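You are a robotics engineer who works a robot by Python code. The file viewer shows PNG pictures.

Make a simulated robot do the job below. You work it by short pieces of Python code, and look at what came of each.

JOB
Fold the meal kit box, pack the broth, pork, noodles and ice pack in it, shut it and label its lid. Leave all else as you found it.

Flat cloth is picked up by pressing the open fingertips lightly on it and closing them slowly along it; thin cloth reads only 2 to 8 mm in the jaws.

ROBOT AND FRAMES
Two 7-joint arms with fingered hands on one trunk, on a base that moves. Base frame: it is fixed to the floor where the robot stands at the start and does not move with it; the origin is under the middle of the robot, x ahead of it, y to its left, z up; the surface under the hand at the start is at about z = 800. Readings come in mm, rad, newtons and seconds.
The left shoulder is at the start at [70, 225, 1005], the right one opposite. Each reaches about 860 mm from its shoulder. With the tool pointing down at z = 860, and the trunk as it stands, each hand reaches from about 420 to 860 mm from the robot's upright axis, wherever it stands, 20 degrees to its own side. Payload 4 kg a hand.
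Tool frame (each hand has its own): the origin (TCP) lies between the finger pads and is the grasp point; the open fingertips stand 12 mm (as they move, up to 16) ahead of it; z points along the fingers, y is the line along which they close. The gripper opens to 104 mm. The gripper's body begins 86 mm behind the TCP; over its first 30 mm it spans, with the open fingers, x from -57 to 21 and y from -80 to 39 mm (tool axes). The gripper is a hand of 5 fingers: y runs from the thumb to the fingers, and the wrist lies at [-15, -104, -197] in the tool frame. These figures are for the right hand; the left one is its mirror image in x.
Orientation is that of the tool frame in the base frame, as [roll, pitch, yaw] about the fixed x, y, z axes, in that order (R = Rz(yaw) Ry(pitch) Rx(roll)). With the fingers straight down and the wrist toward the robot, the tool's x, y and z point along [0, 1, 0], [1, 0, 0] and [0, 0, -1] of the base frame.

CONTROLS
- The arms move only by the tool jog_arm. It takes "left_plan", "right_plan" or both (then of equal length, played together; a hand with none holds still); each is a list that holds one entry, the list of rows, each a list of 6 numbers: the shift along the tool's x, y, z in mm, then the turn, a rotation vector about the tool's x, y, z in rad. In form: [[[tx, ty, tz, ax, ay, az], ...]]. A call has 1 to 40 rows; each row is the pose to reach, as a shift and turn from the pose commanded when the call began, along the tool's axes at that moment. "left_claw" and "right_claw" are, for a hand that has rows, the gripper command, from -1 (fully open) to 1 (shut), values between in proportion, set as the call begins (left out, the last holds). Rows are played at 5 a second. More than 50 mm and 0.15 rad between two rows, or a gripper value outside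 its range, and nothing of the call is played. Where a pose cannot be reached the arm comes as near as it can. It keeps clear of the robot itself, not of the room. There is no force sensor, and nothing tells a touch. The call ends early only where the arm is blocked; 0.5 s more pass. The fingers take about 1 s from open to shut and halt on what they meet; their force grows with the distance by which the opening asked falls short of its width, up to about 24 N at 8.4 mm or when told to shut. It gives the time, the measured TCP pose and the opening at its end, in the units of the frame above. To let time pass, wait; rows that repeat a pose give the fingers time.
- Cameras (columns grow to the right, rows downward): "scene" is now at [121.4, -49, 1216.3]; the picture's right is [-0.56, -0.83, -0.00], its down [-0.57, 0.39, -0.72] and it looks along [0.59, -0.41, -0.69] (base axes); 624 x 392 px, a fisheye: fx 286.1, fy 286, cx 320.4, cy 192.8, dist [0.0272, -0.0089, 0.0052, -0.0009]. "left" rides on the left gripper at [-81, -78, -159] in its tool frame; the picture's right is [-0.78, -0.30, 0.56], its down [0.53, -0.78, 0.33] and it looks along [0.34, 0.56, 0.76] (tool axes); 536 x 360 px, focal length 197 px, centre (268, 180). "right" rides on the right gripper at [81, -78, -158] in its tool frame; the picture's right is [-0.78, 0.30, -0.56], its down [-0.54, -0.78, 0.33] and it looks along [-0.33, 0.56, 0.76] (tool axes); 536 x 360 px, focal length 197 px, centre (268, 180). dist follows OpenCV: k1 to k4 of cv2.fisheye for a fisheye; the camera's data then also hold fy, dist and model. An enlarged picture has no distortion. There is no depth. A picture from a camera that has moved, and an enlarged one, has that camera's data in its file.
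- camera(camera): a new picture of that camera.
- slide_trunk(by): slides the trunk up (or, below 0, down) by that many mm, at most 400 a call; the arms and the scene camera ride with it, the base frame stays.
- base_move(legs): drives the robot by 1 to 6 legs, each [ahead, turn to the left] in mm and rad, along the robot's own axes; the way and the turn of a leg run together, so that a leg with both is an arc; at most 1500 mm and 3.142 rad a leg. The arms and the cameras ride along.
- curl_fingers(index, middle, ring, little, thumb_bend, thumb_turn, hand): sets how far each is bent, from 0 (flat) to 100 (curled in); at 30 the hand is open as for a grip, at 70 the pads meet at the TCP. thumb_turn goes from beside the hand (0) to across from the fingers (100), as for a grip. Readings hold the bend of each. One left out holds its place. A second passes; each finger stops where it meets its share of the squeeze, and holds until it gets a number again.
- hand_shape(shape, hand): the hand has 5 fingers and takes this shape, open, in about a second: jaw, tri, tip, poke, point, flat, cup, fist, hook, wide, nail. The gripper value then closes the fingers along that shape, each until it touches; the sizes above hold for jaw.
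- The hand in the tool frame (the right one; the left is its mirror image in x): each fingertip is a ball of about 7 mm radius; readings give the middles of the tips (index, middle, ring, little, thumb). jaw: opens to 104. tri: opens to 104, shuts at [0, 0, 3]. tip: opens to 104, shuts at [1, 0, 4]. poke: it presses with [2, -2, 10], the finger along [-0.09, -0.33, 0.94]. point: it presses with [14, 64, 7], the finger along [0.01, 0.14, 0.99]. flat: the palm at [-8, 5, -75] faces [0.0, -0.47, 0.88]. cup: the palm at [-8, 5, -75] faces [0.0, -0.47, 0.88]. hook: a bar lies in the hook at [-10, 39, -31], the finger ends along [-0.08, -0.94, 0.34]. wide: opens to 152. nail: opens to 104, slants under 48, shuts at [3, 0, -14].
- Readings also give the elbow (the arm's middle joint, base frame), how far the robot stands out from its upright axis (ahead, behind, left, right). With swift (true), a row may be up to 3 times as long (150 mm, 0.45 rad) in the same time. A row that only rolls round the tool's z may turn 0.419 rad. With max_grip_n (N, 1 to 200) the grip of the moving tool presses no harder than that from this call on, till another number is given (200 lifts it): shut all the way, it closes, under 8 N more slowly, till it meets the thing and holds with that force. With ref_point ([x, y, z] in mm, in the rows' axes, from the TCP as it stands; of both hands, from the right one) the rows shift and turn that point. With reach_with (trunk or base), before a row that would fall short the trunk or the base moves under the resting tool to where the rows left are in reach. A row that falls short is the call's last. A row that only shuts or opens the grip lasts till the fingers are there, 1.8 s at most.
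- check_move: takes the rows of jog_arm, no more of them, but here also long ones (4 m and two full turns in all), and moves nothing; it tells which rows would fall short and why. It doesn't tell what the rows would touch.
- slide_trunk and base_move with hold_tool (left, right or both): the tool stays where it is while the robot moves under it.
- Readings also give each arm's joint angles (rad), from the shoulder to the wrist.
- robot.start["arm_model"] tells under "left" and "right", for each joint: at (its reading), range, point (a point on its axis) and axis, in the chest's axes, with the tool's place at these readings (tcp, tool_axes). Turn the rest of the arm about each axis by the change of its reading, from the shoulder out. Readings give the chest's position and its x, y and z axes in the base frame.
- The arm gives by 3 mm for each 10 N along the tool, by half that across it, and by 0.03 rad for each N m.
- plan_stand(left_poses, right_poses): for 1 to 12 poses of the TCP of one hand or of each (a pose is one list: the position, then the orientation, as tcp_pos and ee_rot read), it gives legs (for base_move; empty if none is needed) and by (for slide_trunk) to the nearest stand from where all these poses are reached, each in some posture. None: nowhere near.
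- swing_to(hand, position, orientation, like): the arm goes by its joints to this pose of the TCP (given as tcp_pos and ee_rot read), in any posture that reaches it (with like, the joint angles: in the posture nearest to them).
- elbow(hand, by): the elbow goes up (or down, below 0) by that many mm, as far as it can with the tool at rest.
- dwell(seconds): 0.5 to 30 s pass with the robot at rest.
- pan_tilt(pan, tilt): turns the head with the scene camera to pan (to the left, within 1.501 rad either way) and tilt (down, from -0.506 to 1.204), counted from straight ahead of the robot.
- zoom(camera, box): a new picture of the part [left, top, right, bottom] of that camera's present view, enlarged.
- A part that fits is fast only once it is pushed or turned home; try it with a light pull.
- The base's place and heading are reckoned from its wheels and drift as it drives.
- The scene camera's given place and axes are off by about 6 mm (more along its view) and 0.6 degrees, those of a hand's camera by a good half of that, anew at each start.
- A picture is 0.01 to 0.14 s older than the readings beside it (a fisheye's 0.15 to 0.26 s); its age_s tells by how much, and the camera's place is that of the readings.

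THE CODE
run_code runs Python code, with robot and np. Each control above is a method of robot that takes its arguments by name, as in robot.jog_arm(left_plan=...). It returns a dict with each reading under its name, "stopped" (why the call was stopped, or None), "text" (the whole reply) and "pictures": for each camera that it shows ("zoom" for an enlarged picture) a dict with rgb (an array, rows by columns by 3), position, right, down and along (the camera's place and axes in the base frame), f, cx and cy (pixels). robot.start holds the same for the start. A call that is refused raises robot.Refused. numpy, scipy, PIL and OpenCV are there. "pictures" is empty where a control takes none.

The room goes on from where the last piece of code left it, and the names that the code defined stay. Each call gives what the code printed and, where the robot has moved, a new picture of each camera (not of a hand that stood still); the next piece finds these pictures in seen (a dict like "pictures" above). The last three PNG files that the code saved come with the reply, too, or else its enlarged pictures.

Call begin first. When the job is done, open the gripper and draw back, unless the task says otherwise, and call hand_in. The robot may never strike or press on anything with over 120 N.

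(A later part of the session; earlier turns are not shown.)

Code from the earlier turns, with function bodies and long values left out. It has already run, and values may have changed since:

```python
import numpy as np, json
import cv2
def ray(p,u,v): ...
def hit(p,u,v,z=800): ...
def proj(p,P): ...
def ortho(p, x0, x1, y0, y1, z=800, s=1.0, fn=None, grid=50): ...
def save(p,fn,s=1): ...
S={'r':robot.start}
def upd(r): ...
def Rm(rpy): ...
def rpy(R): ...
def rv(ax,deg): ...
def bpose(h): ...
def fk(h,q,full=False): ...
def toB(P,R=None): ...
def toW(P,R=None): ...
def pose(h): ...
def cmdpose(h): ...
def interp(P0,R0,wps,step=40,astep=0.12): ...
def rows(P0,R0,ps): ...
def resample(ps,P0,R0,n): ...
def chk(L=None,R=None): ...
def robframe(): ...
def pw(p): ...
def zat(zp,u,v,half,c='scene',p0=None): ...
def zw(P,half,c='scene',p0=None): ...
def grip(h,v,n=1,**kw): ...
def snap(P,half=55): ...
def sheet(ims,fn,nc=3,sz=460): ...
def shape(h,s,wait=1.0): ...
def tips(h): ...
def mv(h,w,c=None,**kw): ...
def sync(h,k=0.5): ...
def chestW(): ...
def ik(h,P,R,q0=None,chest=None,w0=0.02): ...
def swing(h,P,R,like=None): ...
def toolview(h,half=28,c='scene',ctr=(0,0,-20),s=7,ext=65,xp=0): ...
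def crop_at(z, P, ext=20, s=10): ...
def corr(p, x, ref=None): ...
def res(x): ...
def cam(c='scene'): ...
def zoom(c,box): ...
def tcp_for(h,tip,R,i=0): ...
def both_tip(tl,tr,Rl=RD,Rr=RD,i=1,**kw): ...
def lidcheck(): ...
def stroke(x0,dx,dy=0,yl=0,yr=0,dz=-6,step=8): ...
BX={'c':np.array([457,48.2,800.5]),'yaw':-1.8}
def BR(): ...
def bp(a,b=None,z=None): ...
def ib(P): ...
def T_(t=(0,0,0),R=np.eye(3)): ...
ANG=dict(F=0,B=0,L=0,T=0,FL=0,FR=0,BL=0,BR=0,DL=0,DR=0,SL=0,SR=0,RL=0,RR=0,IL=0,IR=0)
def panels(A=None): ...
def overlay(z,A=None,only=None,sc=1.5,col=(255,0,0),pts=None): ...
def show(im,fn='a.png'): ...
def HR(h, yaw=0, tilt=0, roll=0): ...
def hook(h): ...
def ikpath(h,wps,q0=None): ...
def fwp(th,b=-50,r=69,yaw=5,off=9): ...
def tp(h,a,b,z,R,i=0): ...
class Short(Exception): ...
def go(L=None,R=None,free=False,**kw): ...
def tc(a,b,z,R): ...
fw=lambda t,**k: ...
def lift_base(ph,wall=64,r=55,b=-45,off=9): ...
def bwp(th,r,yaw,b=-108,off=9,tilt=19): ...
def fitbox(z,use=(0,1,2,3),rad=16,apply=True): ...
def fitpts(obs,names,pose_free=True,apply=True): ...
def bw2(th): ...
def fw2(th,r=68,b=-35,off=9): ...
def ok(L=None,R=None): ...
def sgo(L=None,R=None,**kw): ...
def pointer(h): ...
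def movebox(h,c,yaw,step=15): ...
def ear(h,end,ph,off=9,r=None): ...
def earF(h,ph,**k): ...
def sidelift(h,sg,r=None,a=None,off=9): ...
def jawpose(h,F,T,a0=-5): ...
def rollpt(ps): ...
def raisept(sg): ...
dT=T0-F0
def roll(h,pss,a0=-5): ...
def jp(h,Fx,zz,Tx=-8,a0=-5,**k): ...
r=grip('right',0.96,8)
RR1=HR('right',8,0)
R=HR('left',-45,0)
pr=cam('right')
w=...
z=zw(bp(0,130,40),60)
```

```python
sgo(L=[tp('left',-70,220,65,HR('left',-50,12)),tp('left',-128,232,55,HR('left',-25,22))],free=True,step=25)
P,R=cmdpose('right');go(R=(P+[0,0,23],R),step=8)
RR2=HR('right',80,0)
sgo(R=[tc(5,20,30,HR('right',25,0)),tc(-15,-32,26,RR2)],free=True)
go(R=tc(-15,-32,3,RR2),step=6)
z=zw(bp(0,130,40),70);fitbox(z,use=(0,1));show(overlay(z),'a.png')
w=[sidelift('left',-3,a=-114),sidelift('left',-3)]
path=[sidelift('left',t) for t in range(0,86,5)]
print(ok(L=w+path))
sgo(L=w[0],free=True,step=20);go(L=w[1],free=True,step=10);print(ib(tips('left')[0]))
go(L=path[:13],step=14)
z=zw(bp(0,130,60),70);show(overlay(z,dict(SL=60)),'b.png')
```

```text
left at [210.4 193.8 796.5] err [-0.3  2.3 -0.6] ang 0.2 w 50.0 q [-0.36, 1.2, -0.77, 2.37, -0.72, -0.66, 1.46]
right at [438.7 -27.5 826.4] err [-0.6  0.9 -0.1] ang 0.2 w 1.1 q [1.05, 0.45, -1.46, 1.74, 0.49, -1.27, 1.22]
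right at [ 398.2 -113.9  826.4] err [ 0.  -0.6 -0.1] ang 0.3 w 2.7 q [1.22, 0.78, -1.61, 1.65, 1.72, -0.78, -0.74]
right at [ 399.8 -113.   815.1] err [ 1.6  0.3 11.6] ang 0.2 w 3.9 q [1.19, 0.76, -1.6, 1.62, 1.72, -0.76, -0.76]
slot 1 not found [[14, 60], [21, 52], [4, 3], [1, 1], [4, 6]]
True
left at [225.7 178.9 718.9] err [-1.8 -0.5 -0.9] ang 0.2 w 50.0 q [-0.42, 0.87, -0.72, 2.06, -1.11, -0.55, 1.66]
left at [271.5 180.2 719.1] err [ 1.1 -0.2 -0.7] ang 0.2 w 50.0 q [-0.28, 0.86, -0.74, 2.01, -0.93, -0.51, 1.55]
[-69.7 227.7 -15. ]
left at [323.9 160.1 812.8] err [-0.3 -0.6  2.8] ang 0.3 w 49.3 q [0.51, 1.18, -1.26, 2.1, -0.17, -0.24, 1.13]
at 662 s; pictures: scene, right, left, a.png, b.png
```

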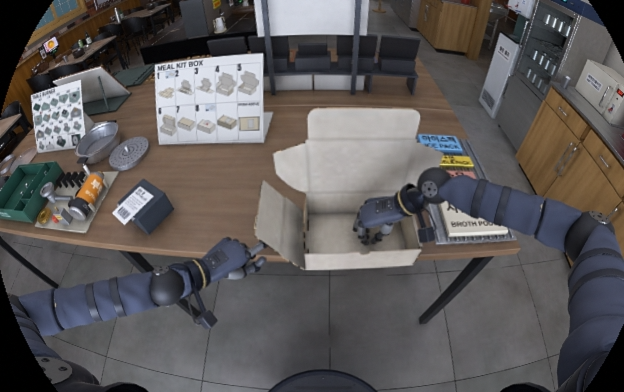

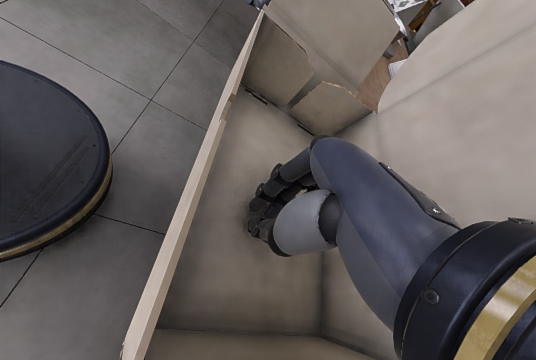

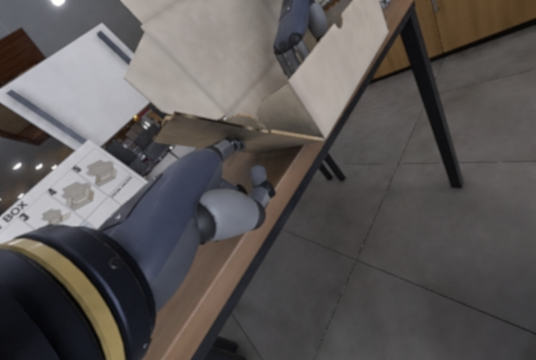

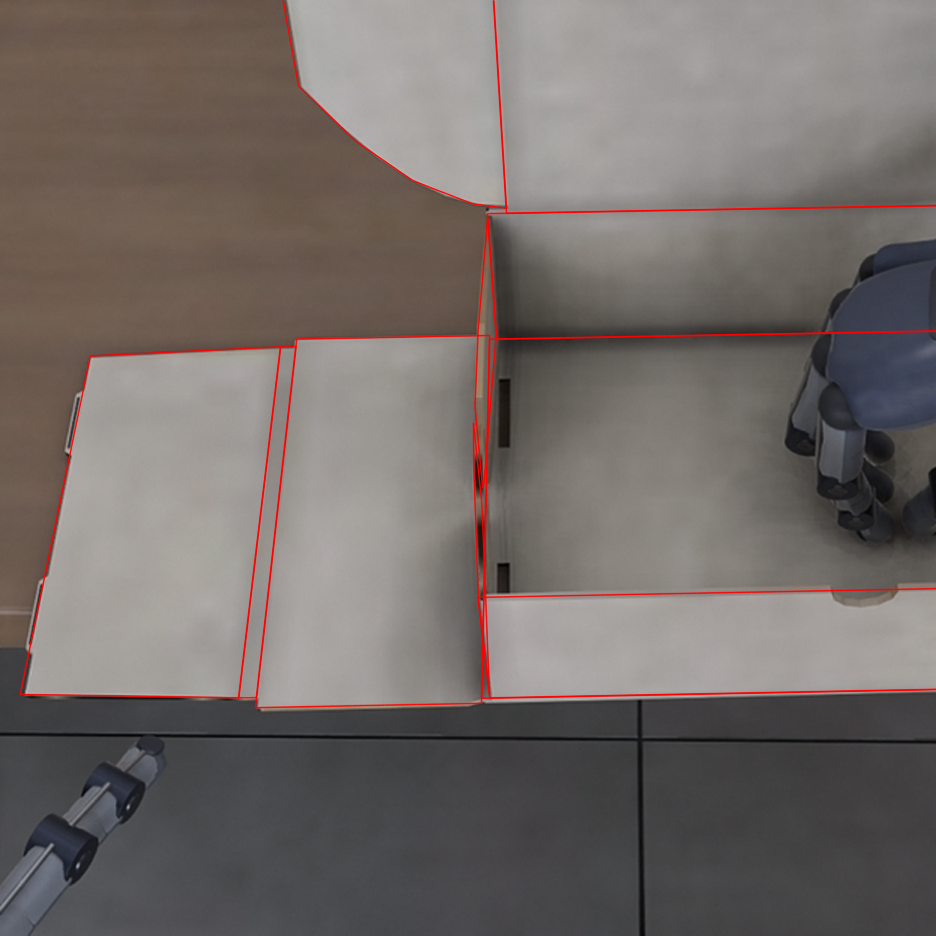

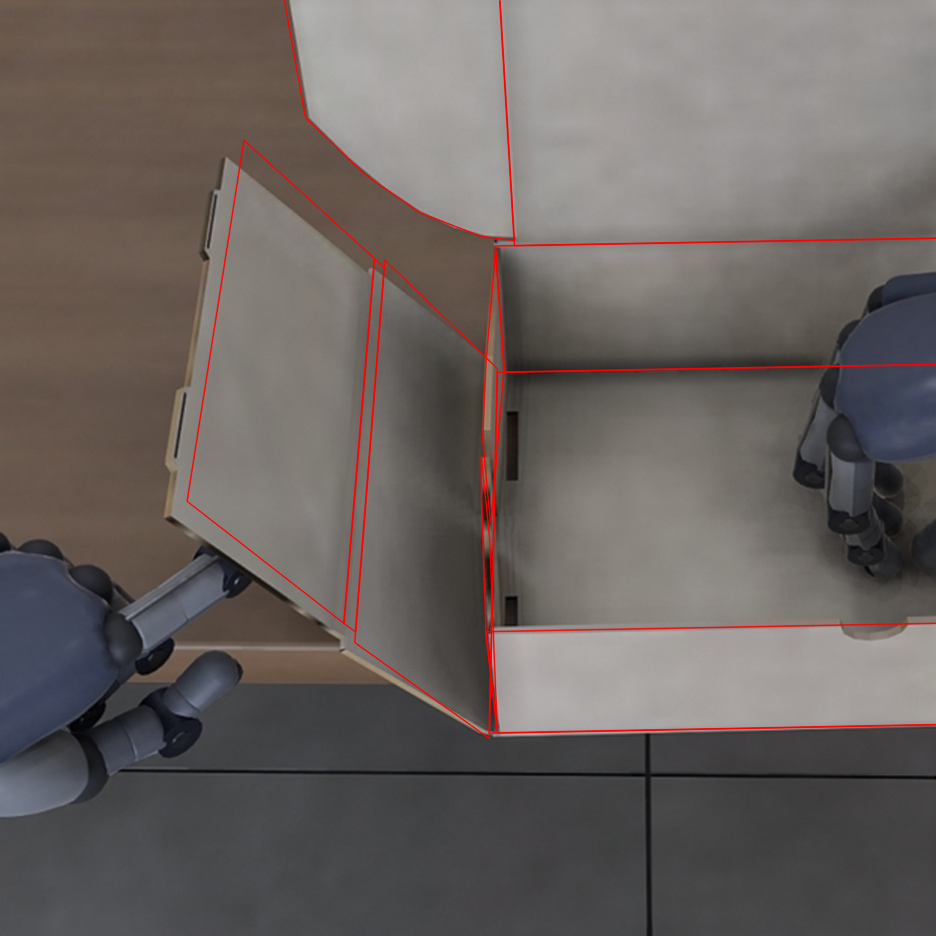

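```python
go(L=path[13:]+[sidelift('left',89)],step=8)
z=zw(bp(20,130,80),55);show(overlay(z,dict(SL=90),only=['base']),'a.png')
go(L=[sidelift('left',t,r=80,a=-25) for t in (80,70,60,50,42)],step=14)
sgo(L=[tp('left',-45,250,75,HR('left',-50,25)),tp('left',-45,270,140,HR('left',-55,25))],free=True)
shape('left','jaw',2.0);r=grip('left',-0.4,6);print(r['left_fingertips'],r['left_grip_width'],ib(tips('left')))
zp=zw([480,510,840],45);show(zp['rgb'],'b.png')
```

```text
left at [354.9 134.9 832.5] err [4.3 1.9 2.6] ang 1.0 w 52.9 q [1.46, 1.01, -2.13, 1.99, 0.48, -0.13, 0.78]
left at [332.6 166.4 777. ] err [ 1.9 -0.1  0.9] ang 0.6 w 49.0 q [0.11, 1.03, -0.91, 2.02, -0.46, -0.29, 1.26]
left at [326.  257.8 880.9] err [-1.  -0.3  1.1] ang 0.3 w 49.8 q [0.74, 1.48, -1.32, 2.03, -0.48, 0.28, 1.56]
[[-6.6, 44.7, 3.8], [11.6, 42.7, 3.7], [26.6, 43.6, 0.0], [42.1, 45.7, -14.3], [0.2, -44.8, 3.3]] 73.0 [[ -58.8  303.6   95.4]
 [ -45.   315.6   94.6]
 [ -33.2  324.9   98.4]
 [ -22.9  337.2  112.3]
 [-100.1  374.    58.1]]
at 674 s; pictures: scene, left, a.png, b.png
```

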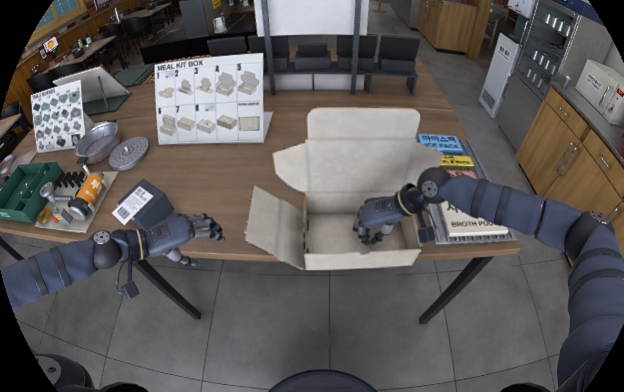

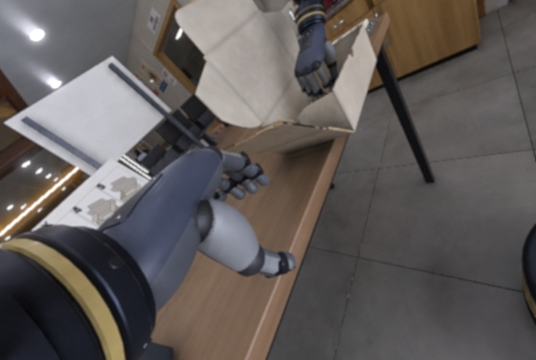

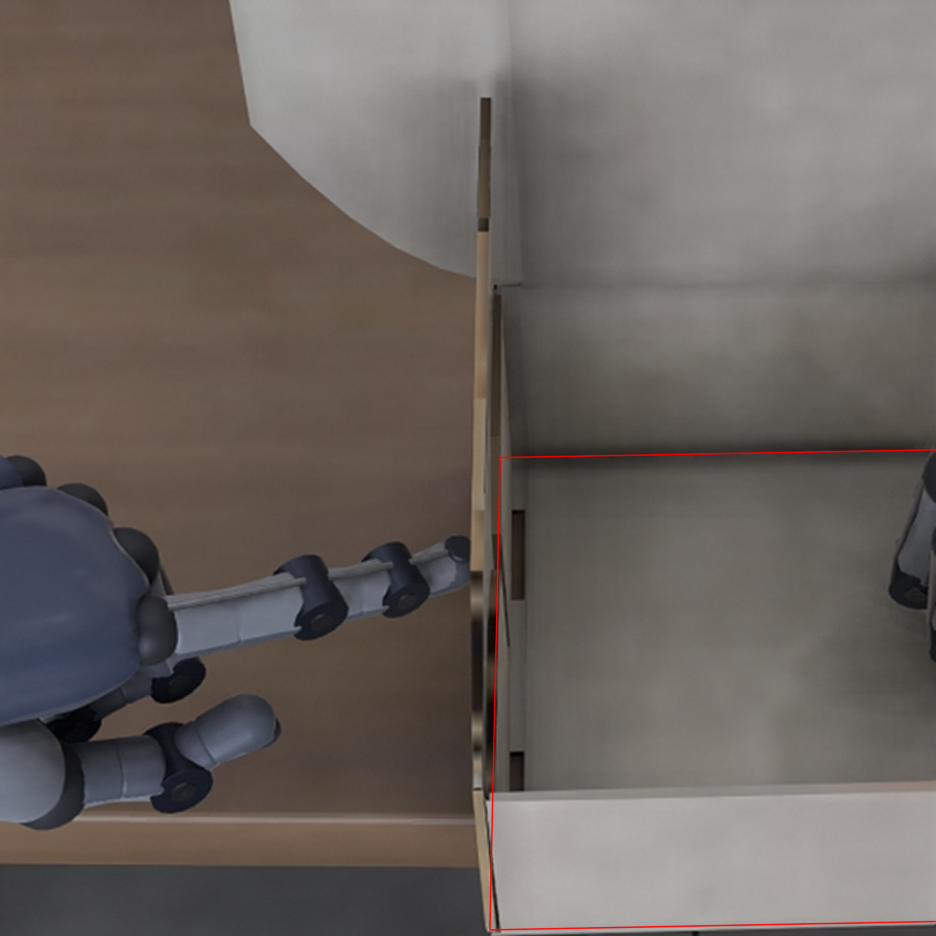

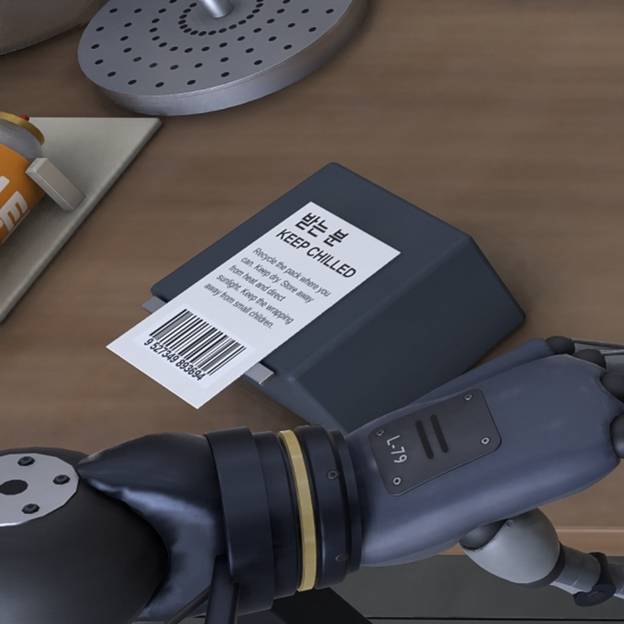

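```python
B0=hit(zp,525,318,799);best=min(np.arange(820,950,0.5),key=lambda zz:np.linalg.norm(hit(zp,473,236,zz)[:2]-B0[:2]));print(B0,best,hit(zp,473,236,best))
for uv in [(332,162),(150,290),(290,375),(313,201),(401,252),(197,408),(106,347)]: print(uv,hit(zp,*uv,best))
def jawpose(h,F,T,a0=-5,yaw=90):
    s=1 if h=='left' else -1;F=np.array(F,float);T=np.array(T,float);d=F-T;tau=np.degrees(np.arctan2(d[1],d[0]));m=(F+T)/2
    R=HR(h,-s*yaw,tau);L=np.linalg.norm(d)
    P=bp(a0,s*(128.5-F[0]),F[1])-R@np.array([0,L/2,3.])
    return (P,R),float(np.clip(1-2*(L-14)/104,-1,1)),tau
P,R=cmdpose('left')
F=np.array([-142,104.]);w0,c,_=jawpose('left',F,F+dT,yaw=68,a0=-15)
path=[jawpose('left',*raisept(t),yaw=np.interp(t,[46,60,90],[68,72,88]),a0=np.interp(t,[46,90],[-15,-5]))[0] for t in range(46,91,4)]+[jawpose('left',*rollpt(t))[0] for t in range(5,66,5)]
for P,R in [w0]+path[:12:3]: print((P+R@np.array([15,-104,-197])).round(),(P+R@np.array([-81,-78,-158])).round())
print(ok(L=[w0]+path))
```

```text
[502.8 440.9 799. ] 870.0 [504.2 439.7 870. ]
(332, 162) [561.6 545.2 870. ]
(150, 290) [466.1 596.6 870. ]
(290, 375) [411.  494.2 870. ]
(313, 201) [530.7 541.1 870. ]
(401, 252) [492.6 474.4 870. ]
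(197, 408) [391.1 530.3 870. ]
(106, 347) [428.5 597.8 870. ]
[308. 421. 935.] [238. 341. 927.]
[309. 385. 929.] [239. 305. 921.]
[326. 367. 949.] [251. 291. 941.]
[354. 347. 963.] [272. 279. 956.]
[385. 321. 972.] [295. 263. 965.]
True
at 674 s; pictures: scene
```

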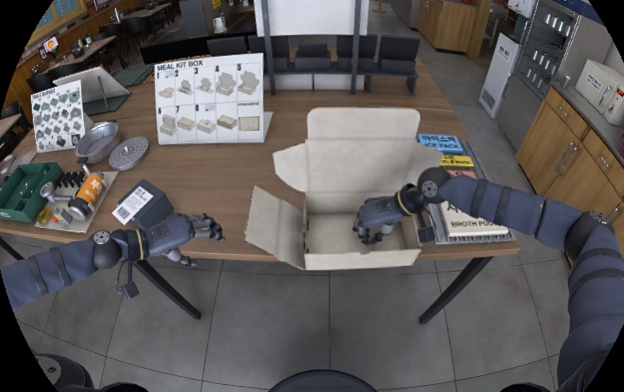

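```python
sgo(L=[w0],lc=c,free=True,step=20)
go(L=path[:12],step=12)
z=zw(bp(10,120,90),70);show(overlay(z,dict(SL=90),only=['base','SL','IL']),'a.png')
go(L=path[12:],step=12)
z=zw(bp(10,120,90),70);show(overlay(z,dict(SL=90,RL=32,IL=33),only=['base','SL','IL']),'b.png')
print(ok(L=[jawpose('left',*rollpt(t))[0] for t in range(70,181,10)]))
```

```text
left at [380.9 218.6 875.8] err [2.1 0.5 0.4] ang 0.4 w 71.5 q [0.53, 1.15, -1.04, 1.59, -0.12, 0.78, 1.06]
left at [404.   86.4 916.4] err [ 1.4 -0.5  1. ] ang 0.4 w 73.7 q [0.9, 0.84, -1.25, 1.48, -0.38, 0.9, 1.36]
left at [406.8  27.8 890.4] err [ 1.8 -0.3  0.6] ang 0.2 w 73.1 q [0.89, 0.68, -1.28, 1.39, -0.41, 0.85, 1.34]
True
at 682 s; pictures: scene, left, a.png, b.png
```

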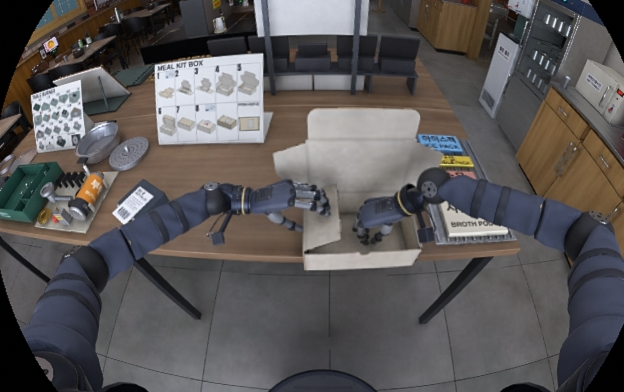

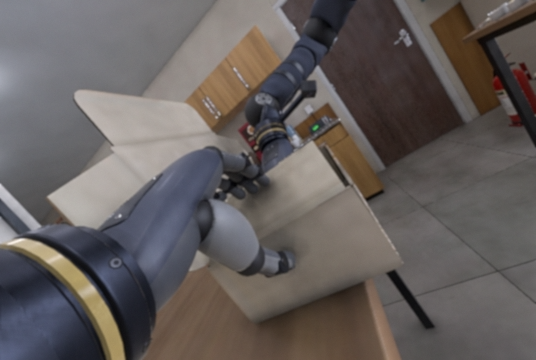

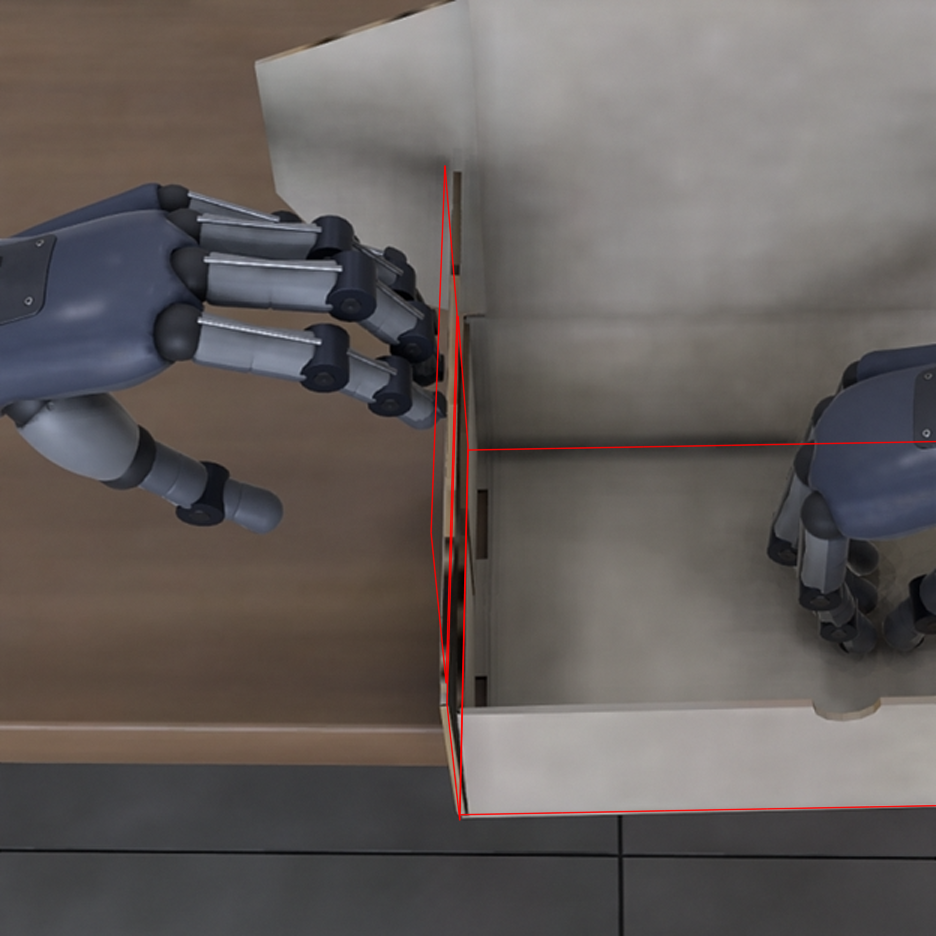

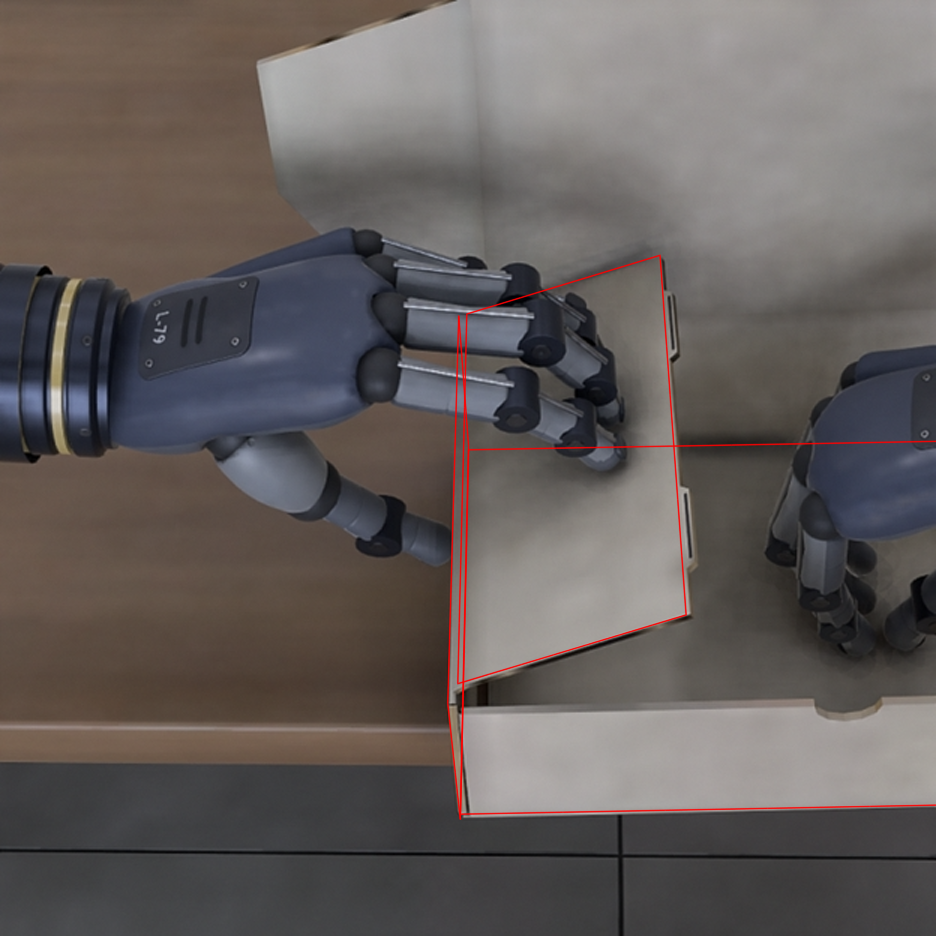

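```python
roll('left',[74,82,90,98,106,114,122,130,138,146,154])
jp('left',38,44);print(ib(tips('left'))[[1,4]])
jp('left',41,25);print(ib(tips('left'))[[1,4]],S['r']['left_grip_width'])
for Fx in (30,22,14):
    jp('left',Fx,25,step=1.5);print(ib(tips('left'))[[1,4]],S['r']['left_grip_width'])
r=grip('left',1,5);print(r['left_grip_width'],ib(tips('left')))
pr=cam('right');zr=zw(bp(0,120,20),70,'right',pr);show(overlay(zr,only=[]),'b.png')
```

```text
[[ -8.9 103.2  47.7]
 [  7.6 100.3  46.7]
 [ 23.3 100.   49.7]
 [ 38.9  98.9  63. ]
 [ -3.9 134.7  49.4]] 27.0
[[  7.6  89.7  43.3]
 [ -2.6 136.6  44.6]]
[[  6.7  88.   25.1]
 [ -4.4 136.4  25.4]] 33.5
[[  6.8  96.5  23.8]
 [ -4.9 135.7  25.1]] 25.7
[[  7.3 103.   22.2]
 [ -3.6 134.5  24.1]] 21.6
[[  7.7 112.6  24.2]
 [ -3.9 133.4  26.4]] 13.5
9.4 [[-10.4 115.3  24.7]
 [  7.1 114.   24.3]
 [ 23.3 114.1  27.4]
 [ 39.2 114.8  38.8]
 [ -3.2 133.3  25.1]]
at 701 s; pictures: scene, left, b.png
```

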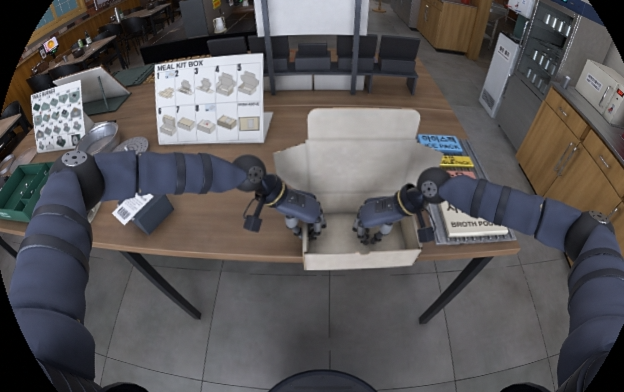

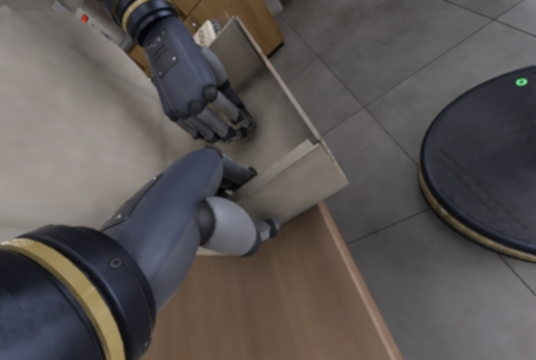

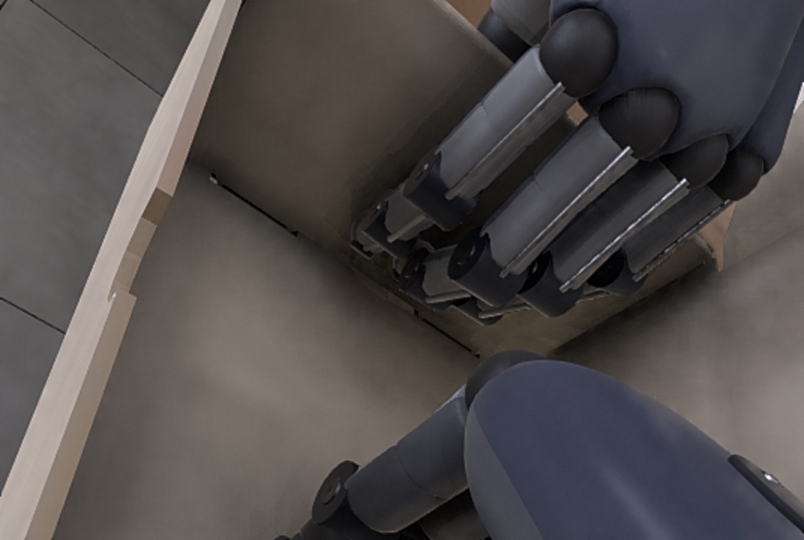

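```python
P,R=cmdpose('left')
go(L=(P+[0,0,-3],R),step=1.5);go(L=(P,R),step=3)
r=grip('left',0.2,5)
go(L=(P+[0,0,85],R),step=15,free=True)
ANG.update(SL=90,RL=90,IL=90)
pr=cam('right');zr=zw(bp(0,120,20),70,'right',pr);show(overlay(zr,only=[]),'b.png')
print(S['r']['left_joint angles'],toW(S['r']['left_elbow']))
```

```text
left at [406.   44.3 826.9] err [ 1.3 -0.1  1.4] ang 0.3 w 9.4 q [1.51, 0.51, -2.04, 1.52, -1.02, 0.58, 2.22]
left at [405.2  44.6 827.5] err [ 0.6  0.3 -1. ] ang 0.3 w 9.3 q [1.52, 0.51, -2.04, 1.52, -1.02, 0.58, 2.22]
left at [404.5  44.3 912. ] err [-0.2 -0.  -1.5] ang 0.3 w 42.6 q [1.69, 0.56, -2.01, 1.63, -0.99, 0.67, 2.32]
[1.691, 0.557, -2.014, 1.63, -0.99, 0.672, 2.32] [ 254.4  385.  1223.2]
at 708 s; pictures: scene, left, b.png
```

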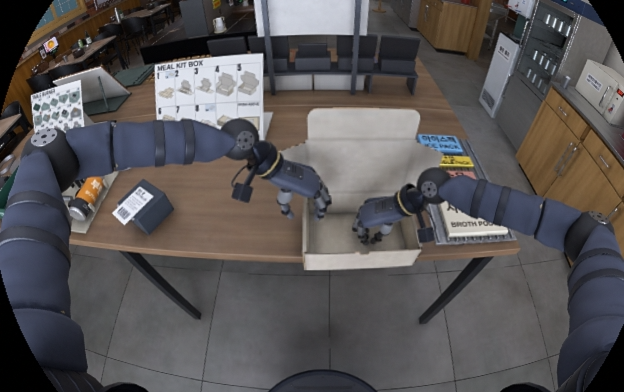

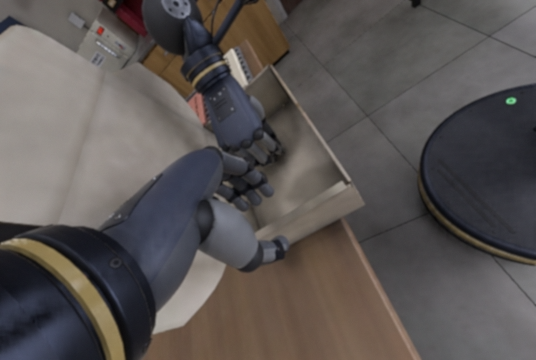

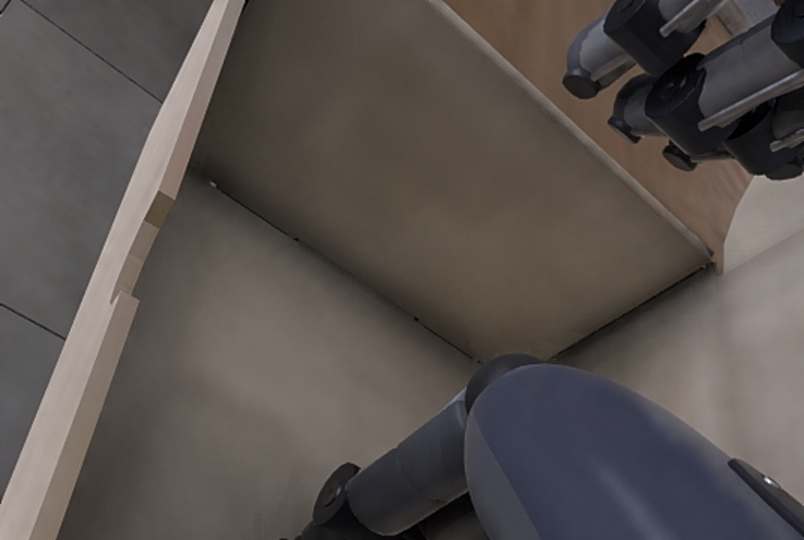

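```python
P,R=cmdpose('right');go(R=(P+[0,0,25],R),step=8)
RRs=HR('right',90,0);RLs=HR('left',-90,0)
sgo(R=[tc(-12,-50,125,RR2)],free=True);grip('right',0.3,5)
sgo(R=[tc(-10,-125,120,RRs)],L=[tc(-10,125,120,RLs)],free=True)
sgo(R=tc(-10,-125,52,RRs),L=tc(-10,125,52,RLs),free=True,step=15)
r=go(R=[tc(-10,-125,52,RRs)]*6,L=[tc(-10,125,52,RLs)]*6,lc=1,rc=1,max_grip_n=15)
def movebox2(c,yaw,step=15):
    loc={h:(ib(cmdpose(h)[0]),BR().T@cmdpose(h)[1]) for h in ('left','right')};c0=BX['c'].copy();y0=BX['yaw'];w={'left':[],'right':[]}
    n=int(max(np.linalg.norm(np.array(c)-c0[:2])/step,abs(yaw-y0)/2.0,1))+1
    for i in range(1,n+1):
        BX['c'][:2]=c0[:2]+(np.array(c)-c0[:2])*i/n;BX['yaw']=y0+(yaw-y0)*i/n
        for h in w: w[h].append((bp(loc[h][0]),BR()@loc[h][1]))
    try: sgo(L=w['left'],R=w['right'],step=50)
    except Short:
        BX['c']=c0;BX['yaw']=y0;raise
movebox2([490,-30],0)
P,R=cmdpose('left');Q,R2=cmdpose('right')
go(L=[(P,R)]*4,R=[(Q,R2)]*4,lc=0.3,rc=0.3,max_grip_n=200)
go(L=(P+[0,0,70],R),R=(Q+[0,0,70],R2),free=True,step=15)
sgo(L=([400,300,1000],HR('left',-60,5)),R=([330,-330,1030],HR('right',45,0)),free=True)
z=zw(bp(0,0,80),110);show(overlay(z),'a.png')
```

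```text
right at [ 396.9 -113.4  829. ] err [-1.3 -0.1  0.5] ang 0.3 w 3.0 q [1.24, 0.79, -1.62, 1.66, 1.73, -0.78, -0.74]
right at [ 403.5 -131.   926.9] err [1.9 0.3 1.4] ang 0.1 w 3.0 q [1.37, 0.87, -1.53, 1.75, 1.81, -0.95, -0.68]
left at [400.5  41.6 918.7] err [ 0.8 -2.1 -1.8] ang 0.2 w 42.6 q [1.73, 0.56, -2.04, 1.66, -0.98, 0.65, 2.34]
right at [ 405.9 -207.4  919.8] err [ 0.6 -1.2 -0.7] ang 0.3 w 36.1 q [1.34, 0.96, -1.49, 1.62, 2.01, -1.12, -1.11]
left at [399.8  43.1 854.3] err [ 0.1 -0.6  1.8] ang 0.3 w 42.8 q [1.6, 0.53, -2.06, 1.59, -1.01, 0.57, 2.27]
right at [ 404.9 -205.5  851.2] err [-0.5  0.7 -1.3] ang 0.3 w 36.1 q [1.21, 0.92, -1.5, 1.54, 1.97, -1.02, -1.2]
left at [400.1  42.1 853.9] err [ 0.4 -1.6  1.4] ang 0.4 w 6.4 q [1.59, 0.53, -2.06, 1.59, -1.0, 0.57, 2.25]
right at [ 403.7 -204.8  851.9] err [-1.6  1.4 -0.6] ang 0.3 w 4.7 q [1.21, 0.92, -1.5, 1.54, 1.96, -1.03, -1.18]
left at [480.4  95.1 853.2] err [0.4 0.1 0.7] ang 0.6 w 4.6 q [1.48, 0.51, -1.89, 1.2, -0.85, 0.86, 1.91]
right at [ 478.3 -154.3  851.4] err [-1.7  0.7 -1.1] ang 0.1 w 3.9 q [1.25, 0.65, -1.49, 1.22, 1.98, -1.08, -1.2]
left at [478.5  94.7 851.8] err [-1.5 -0.3 -0.7] ang 0.4 w 35.5 q [1.48, 0.51, -1.9, 1.21, -0.85, 0.86, 1.92]
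right at [ 478.6 -153.9  851.9] err [-1.4  1.1 -0.6] ang 0.4 w 34.9 q [1.25, 0.65, -1.48, 1.22, 1.98, -1.07, -1.2]
left at [479.4  96.2 922.3] err [-0.6  1.2 -0.2] ang 0.3 w 35.5 q [1.61, 0.55, -1.89, 1.29, -0.85, 0.93, 2.01]
right at [ 479.6 -154.2  921.3] err [-0.4  0.8 -1.2] ang 0.4 w 34.9 q [1.36, 0.69, -1.47, 1.3, 1.99, -1.16, -1.1]
left at [ 401.9  301.3 1000.1] err [1.9 1.3 0.1] ang 0.2 w 35.6 q [1.88, 1.29, -1.97, 1.79, -1.02, 0.87, 2.37]
right at [ 328.  -329.2 1032. ] err [-2.   0.8  2. ] ang 0.3 w 35.0 q [1.52, 1.56, -1.4, 2.09, 1.8, -1.05, -0.29]
at 725 s; pictures: scene, right, left, a.png
```

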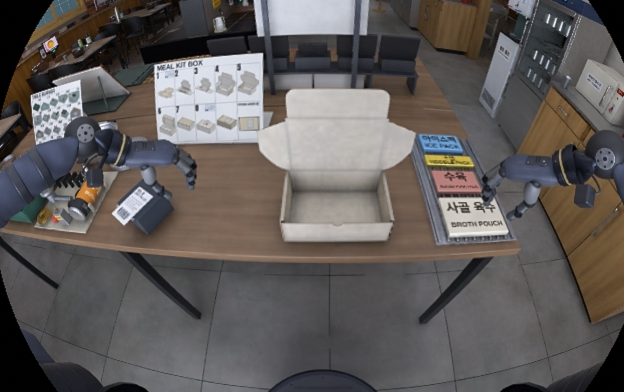

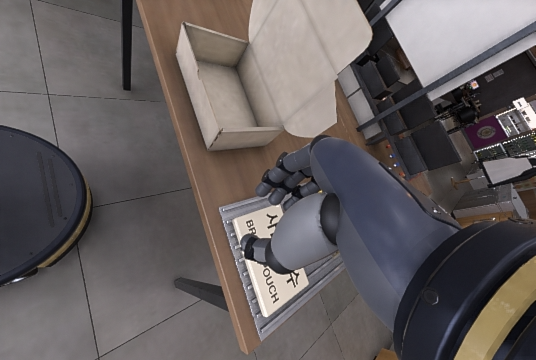

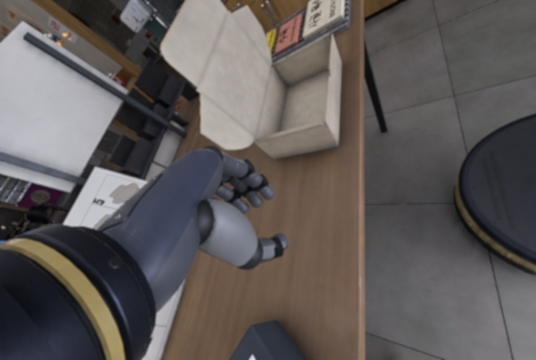

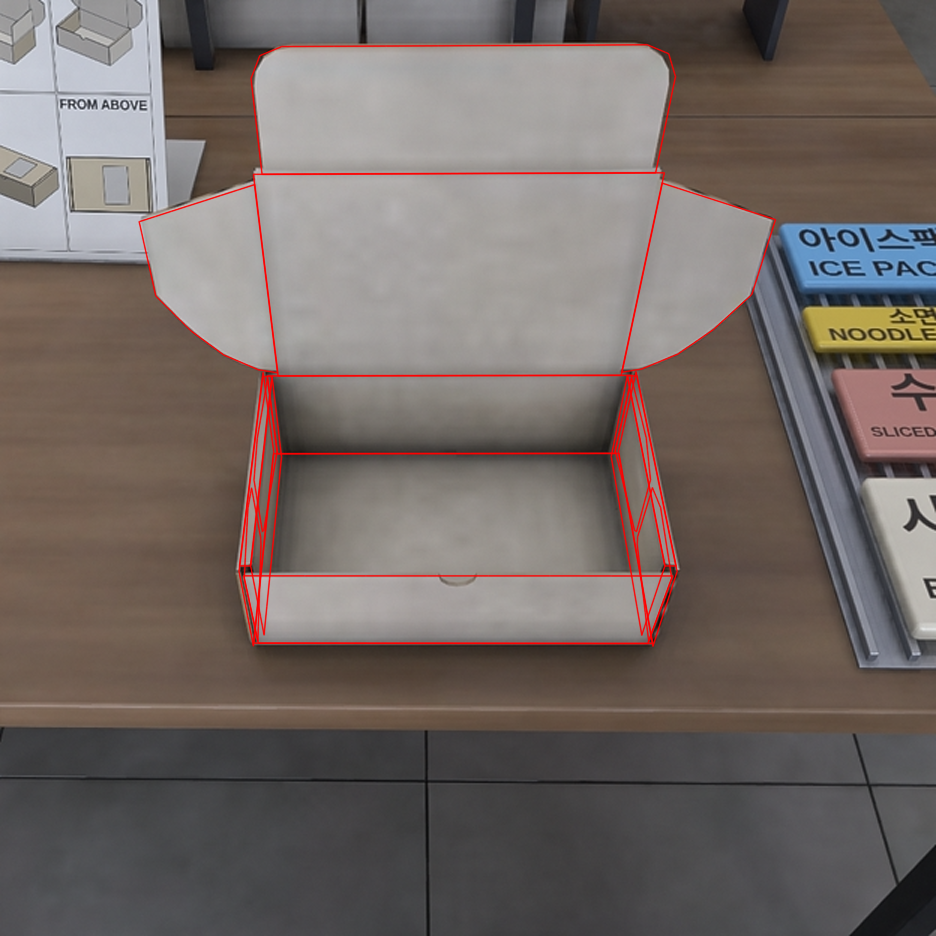

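```python
sgo(R=([300,-560,1100],HR('right',20,0)),free=True)
p=cam();z1=zw([520,-420,820],45,p0=p);z2=zw([720,-420,820],40,p0=p)
show(cv2.resize(z1['rgb'],None,fx=1.5,fy=1.5,interpolation=cv2.INTER_CUBIC),'a.png');show(cv2.resize(z2['rgb'],None,fx=1.5,fy=1.5,interpolation=cv2.INTER_CUBIC),'b.png')
r=upd(robot.slide_trunk(by=-280,hold_tool='both'));CMD={'left':None,'right':None};print(r['chest position'],toW(r['left_elbow']),toW(r['right_elbow']))
p=cam();z3=zw([560,-420,820],55,p0=p)
show(cv2.resize(z3['rgb'],None,fx=1.5,fy=1.5,interpolation=cv2.INTER_CUBIC),'c.png')
```

```text
right at [ 298.8 -560.  1099.1] err [-1.2 -0.  -0.9] ang 0.2 w 35.0 q [1.63, 1.78, -1.3, 1.64, 1.87, -1.32, -0.46]
[1179.8, 377.8, 916.7] [  97.8  505.2 1036.1] [  51.6 -516.  1045.4]
at 731 s; pictures: scene, right, a.png, b.png, c.png
```

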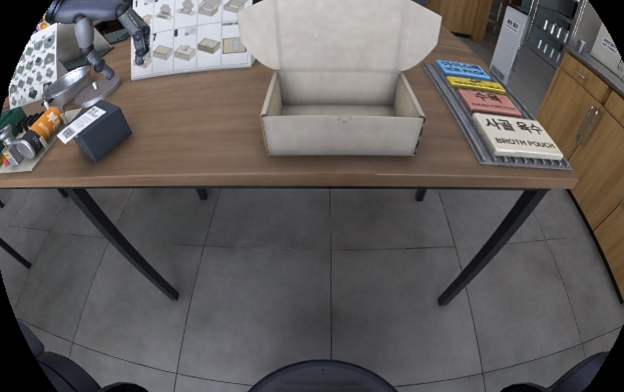

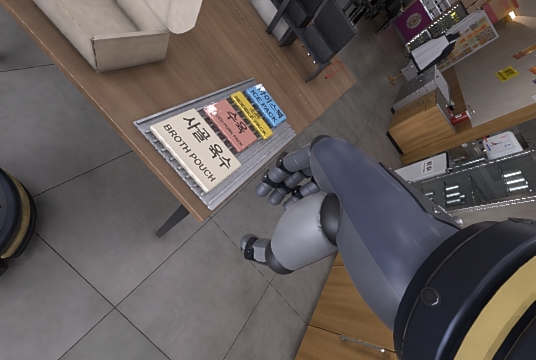

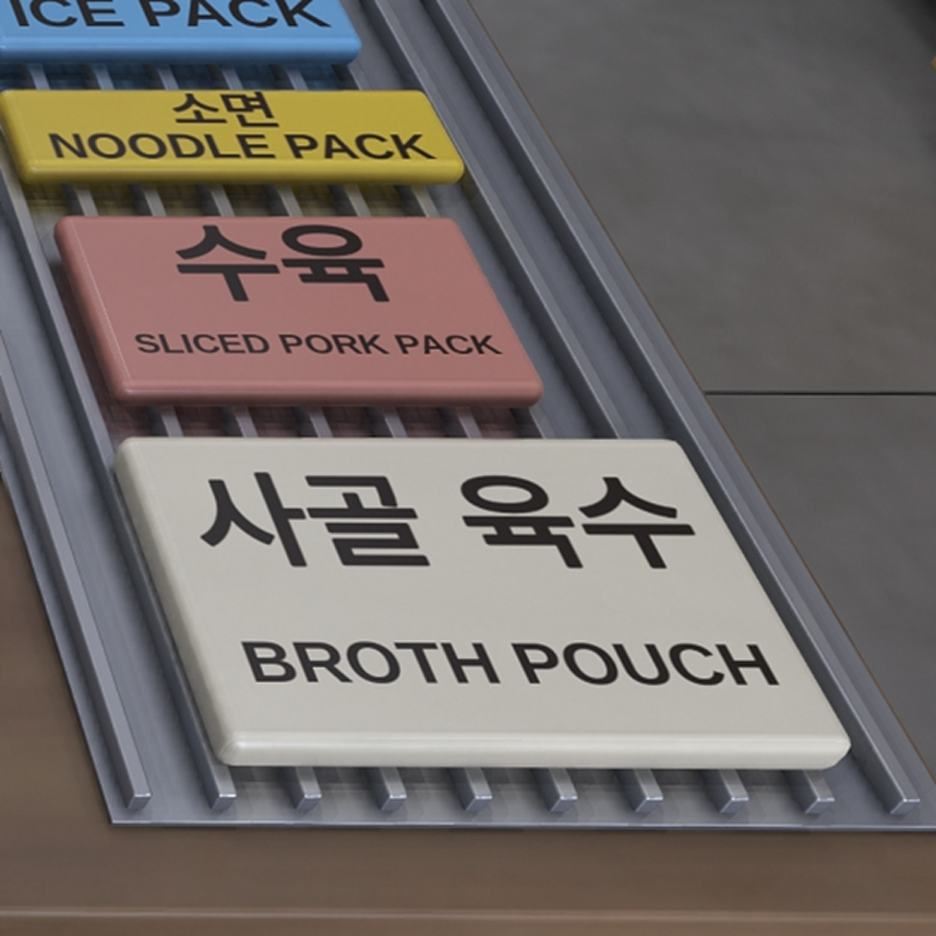

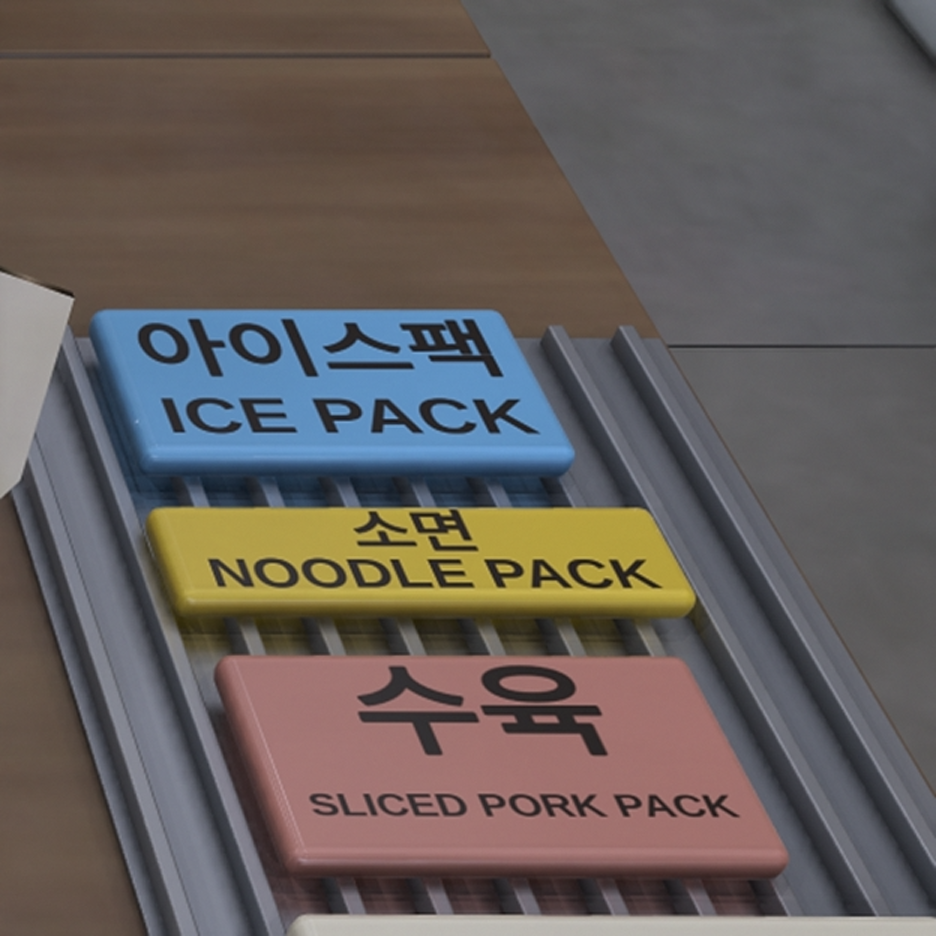

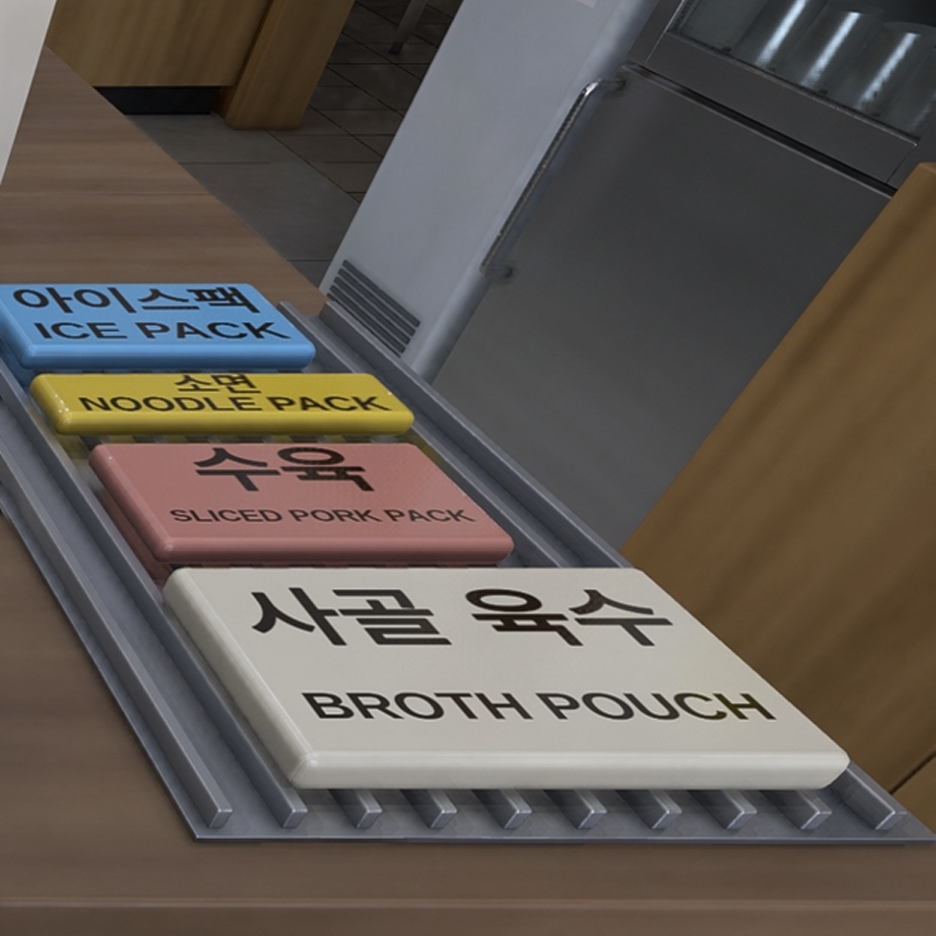

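```python
def tri(*obs):
    A=np.zeros((3,3));b=np.zeros(3)
    for p,u,v in obs:
        d=ray(p,u,v);M=np.eye(3)-np.outer(d,d);A+=M;b+=M@p['position']
    P=np.linalg.solve(A,b)
    return P,max(np.linalg.norm(np.cross(P-p['position'],ray(p,u,v))) for p,u,v in obs)
k=1/1.5
for nm,pa_,ua,ub in [('broth B',z1,(255,680),(319,718)),('broth H',z1,(765,646),(756,694)),('pork K',z1,(500,354),(475,523)),('nood N',z1,(60,157),(88,412)),('nood K',z2,(660,588),(391,410)),('ice I',z2,(178,431),(47,340)),('ice K',z2,(538,433),(290,339)),('rail',z1,(138,797),(222,812)),('tray',z1,(112,824),(197,838))]:
    print(nm,tri((pa_,ua[0]*k,ua[1]*k),(z3,ub[0]*k,ub[1]*k)))
r=upd(robot.slide_trunk(by=260,hold_tool='both'));CMD={'left':None,'right':None}
r=upd(robot.base_move(legs=[[100,0]]));print(toW(np.r_[r['robot x, y, heading'][:2],0]))
upd(robot.pan_tilt(pan=-0.5,tilt=0.8))
p=cam();z4=zw([600,-420,820],90,p0=p)
ortho(z4,360,870,-580,-260,z=822,s=2.2,fn='a.png',grid=25)
```

```text
broth B (array([ 423.5, -332. ,  828.3]), np.float64(0.6810892110407188))
broth H (array([ 435.7, -494.7,  829.2]), np.float64(0.5910773556287195))
pork K (array([ 565. , -465.8,  824.3]), np.float64(1.063127344655466))
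nood N (array([ 669.8, -337.6,  824. ]), np.float64(0.4156661349045949))
nood K (array([ 665.7, -479.1,  826.3]), np.float64(0.9575772830676519))
ice I (array([ 749.3, -343.3,  825. ]), np.float64(0.7335428322225304))
ice K (array([ 745.6, -466.9,  826.4]), np.float64(0.9486099581143737))
rail (array([ 391.5, -291.8,  812. ]), np.float64(0.6593158780160775))
tray (array([ 386.9, -285. ,  803.8]), np.float64(0.5534827967854018))
[-1.1  3.7  0. ]
at 739 s; pictures: scene, right, left, a.png
```

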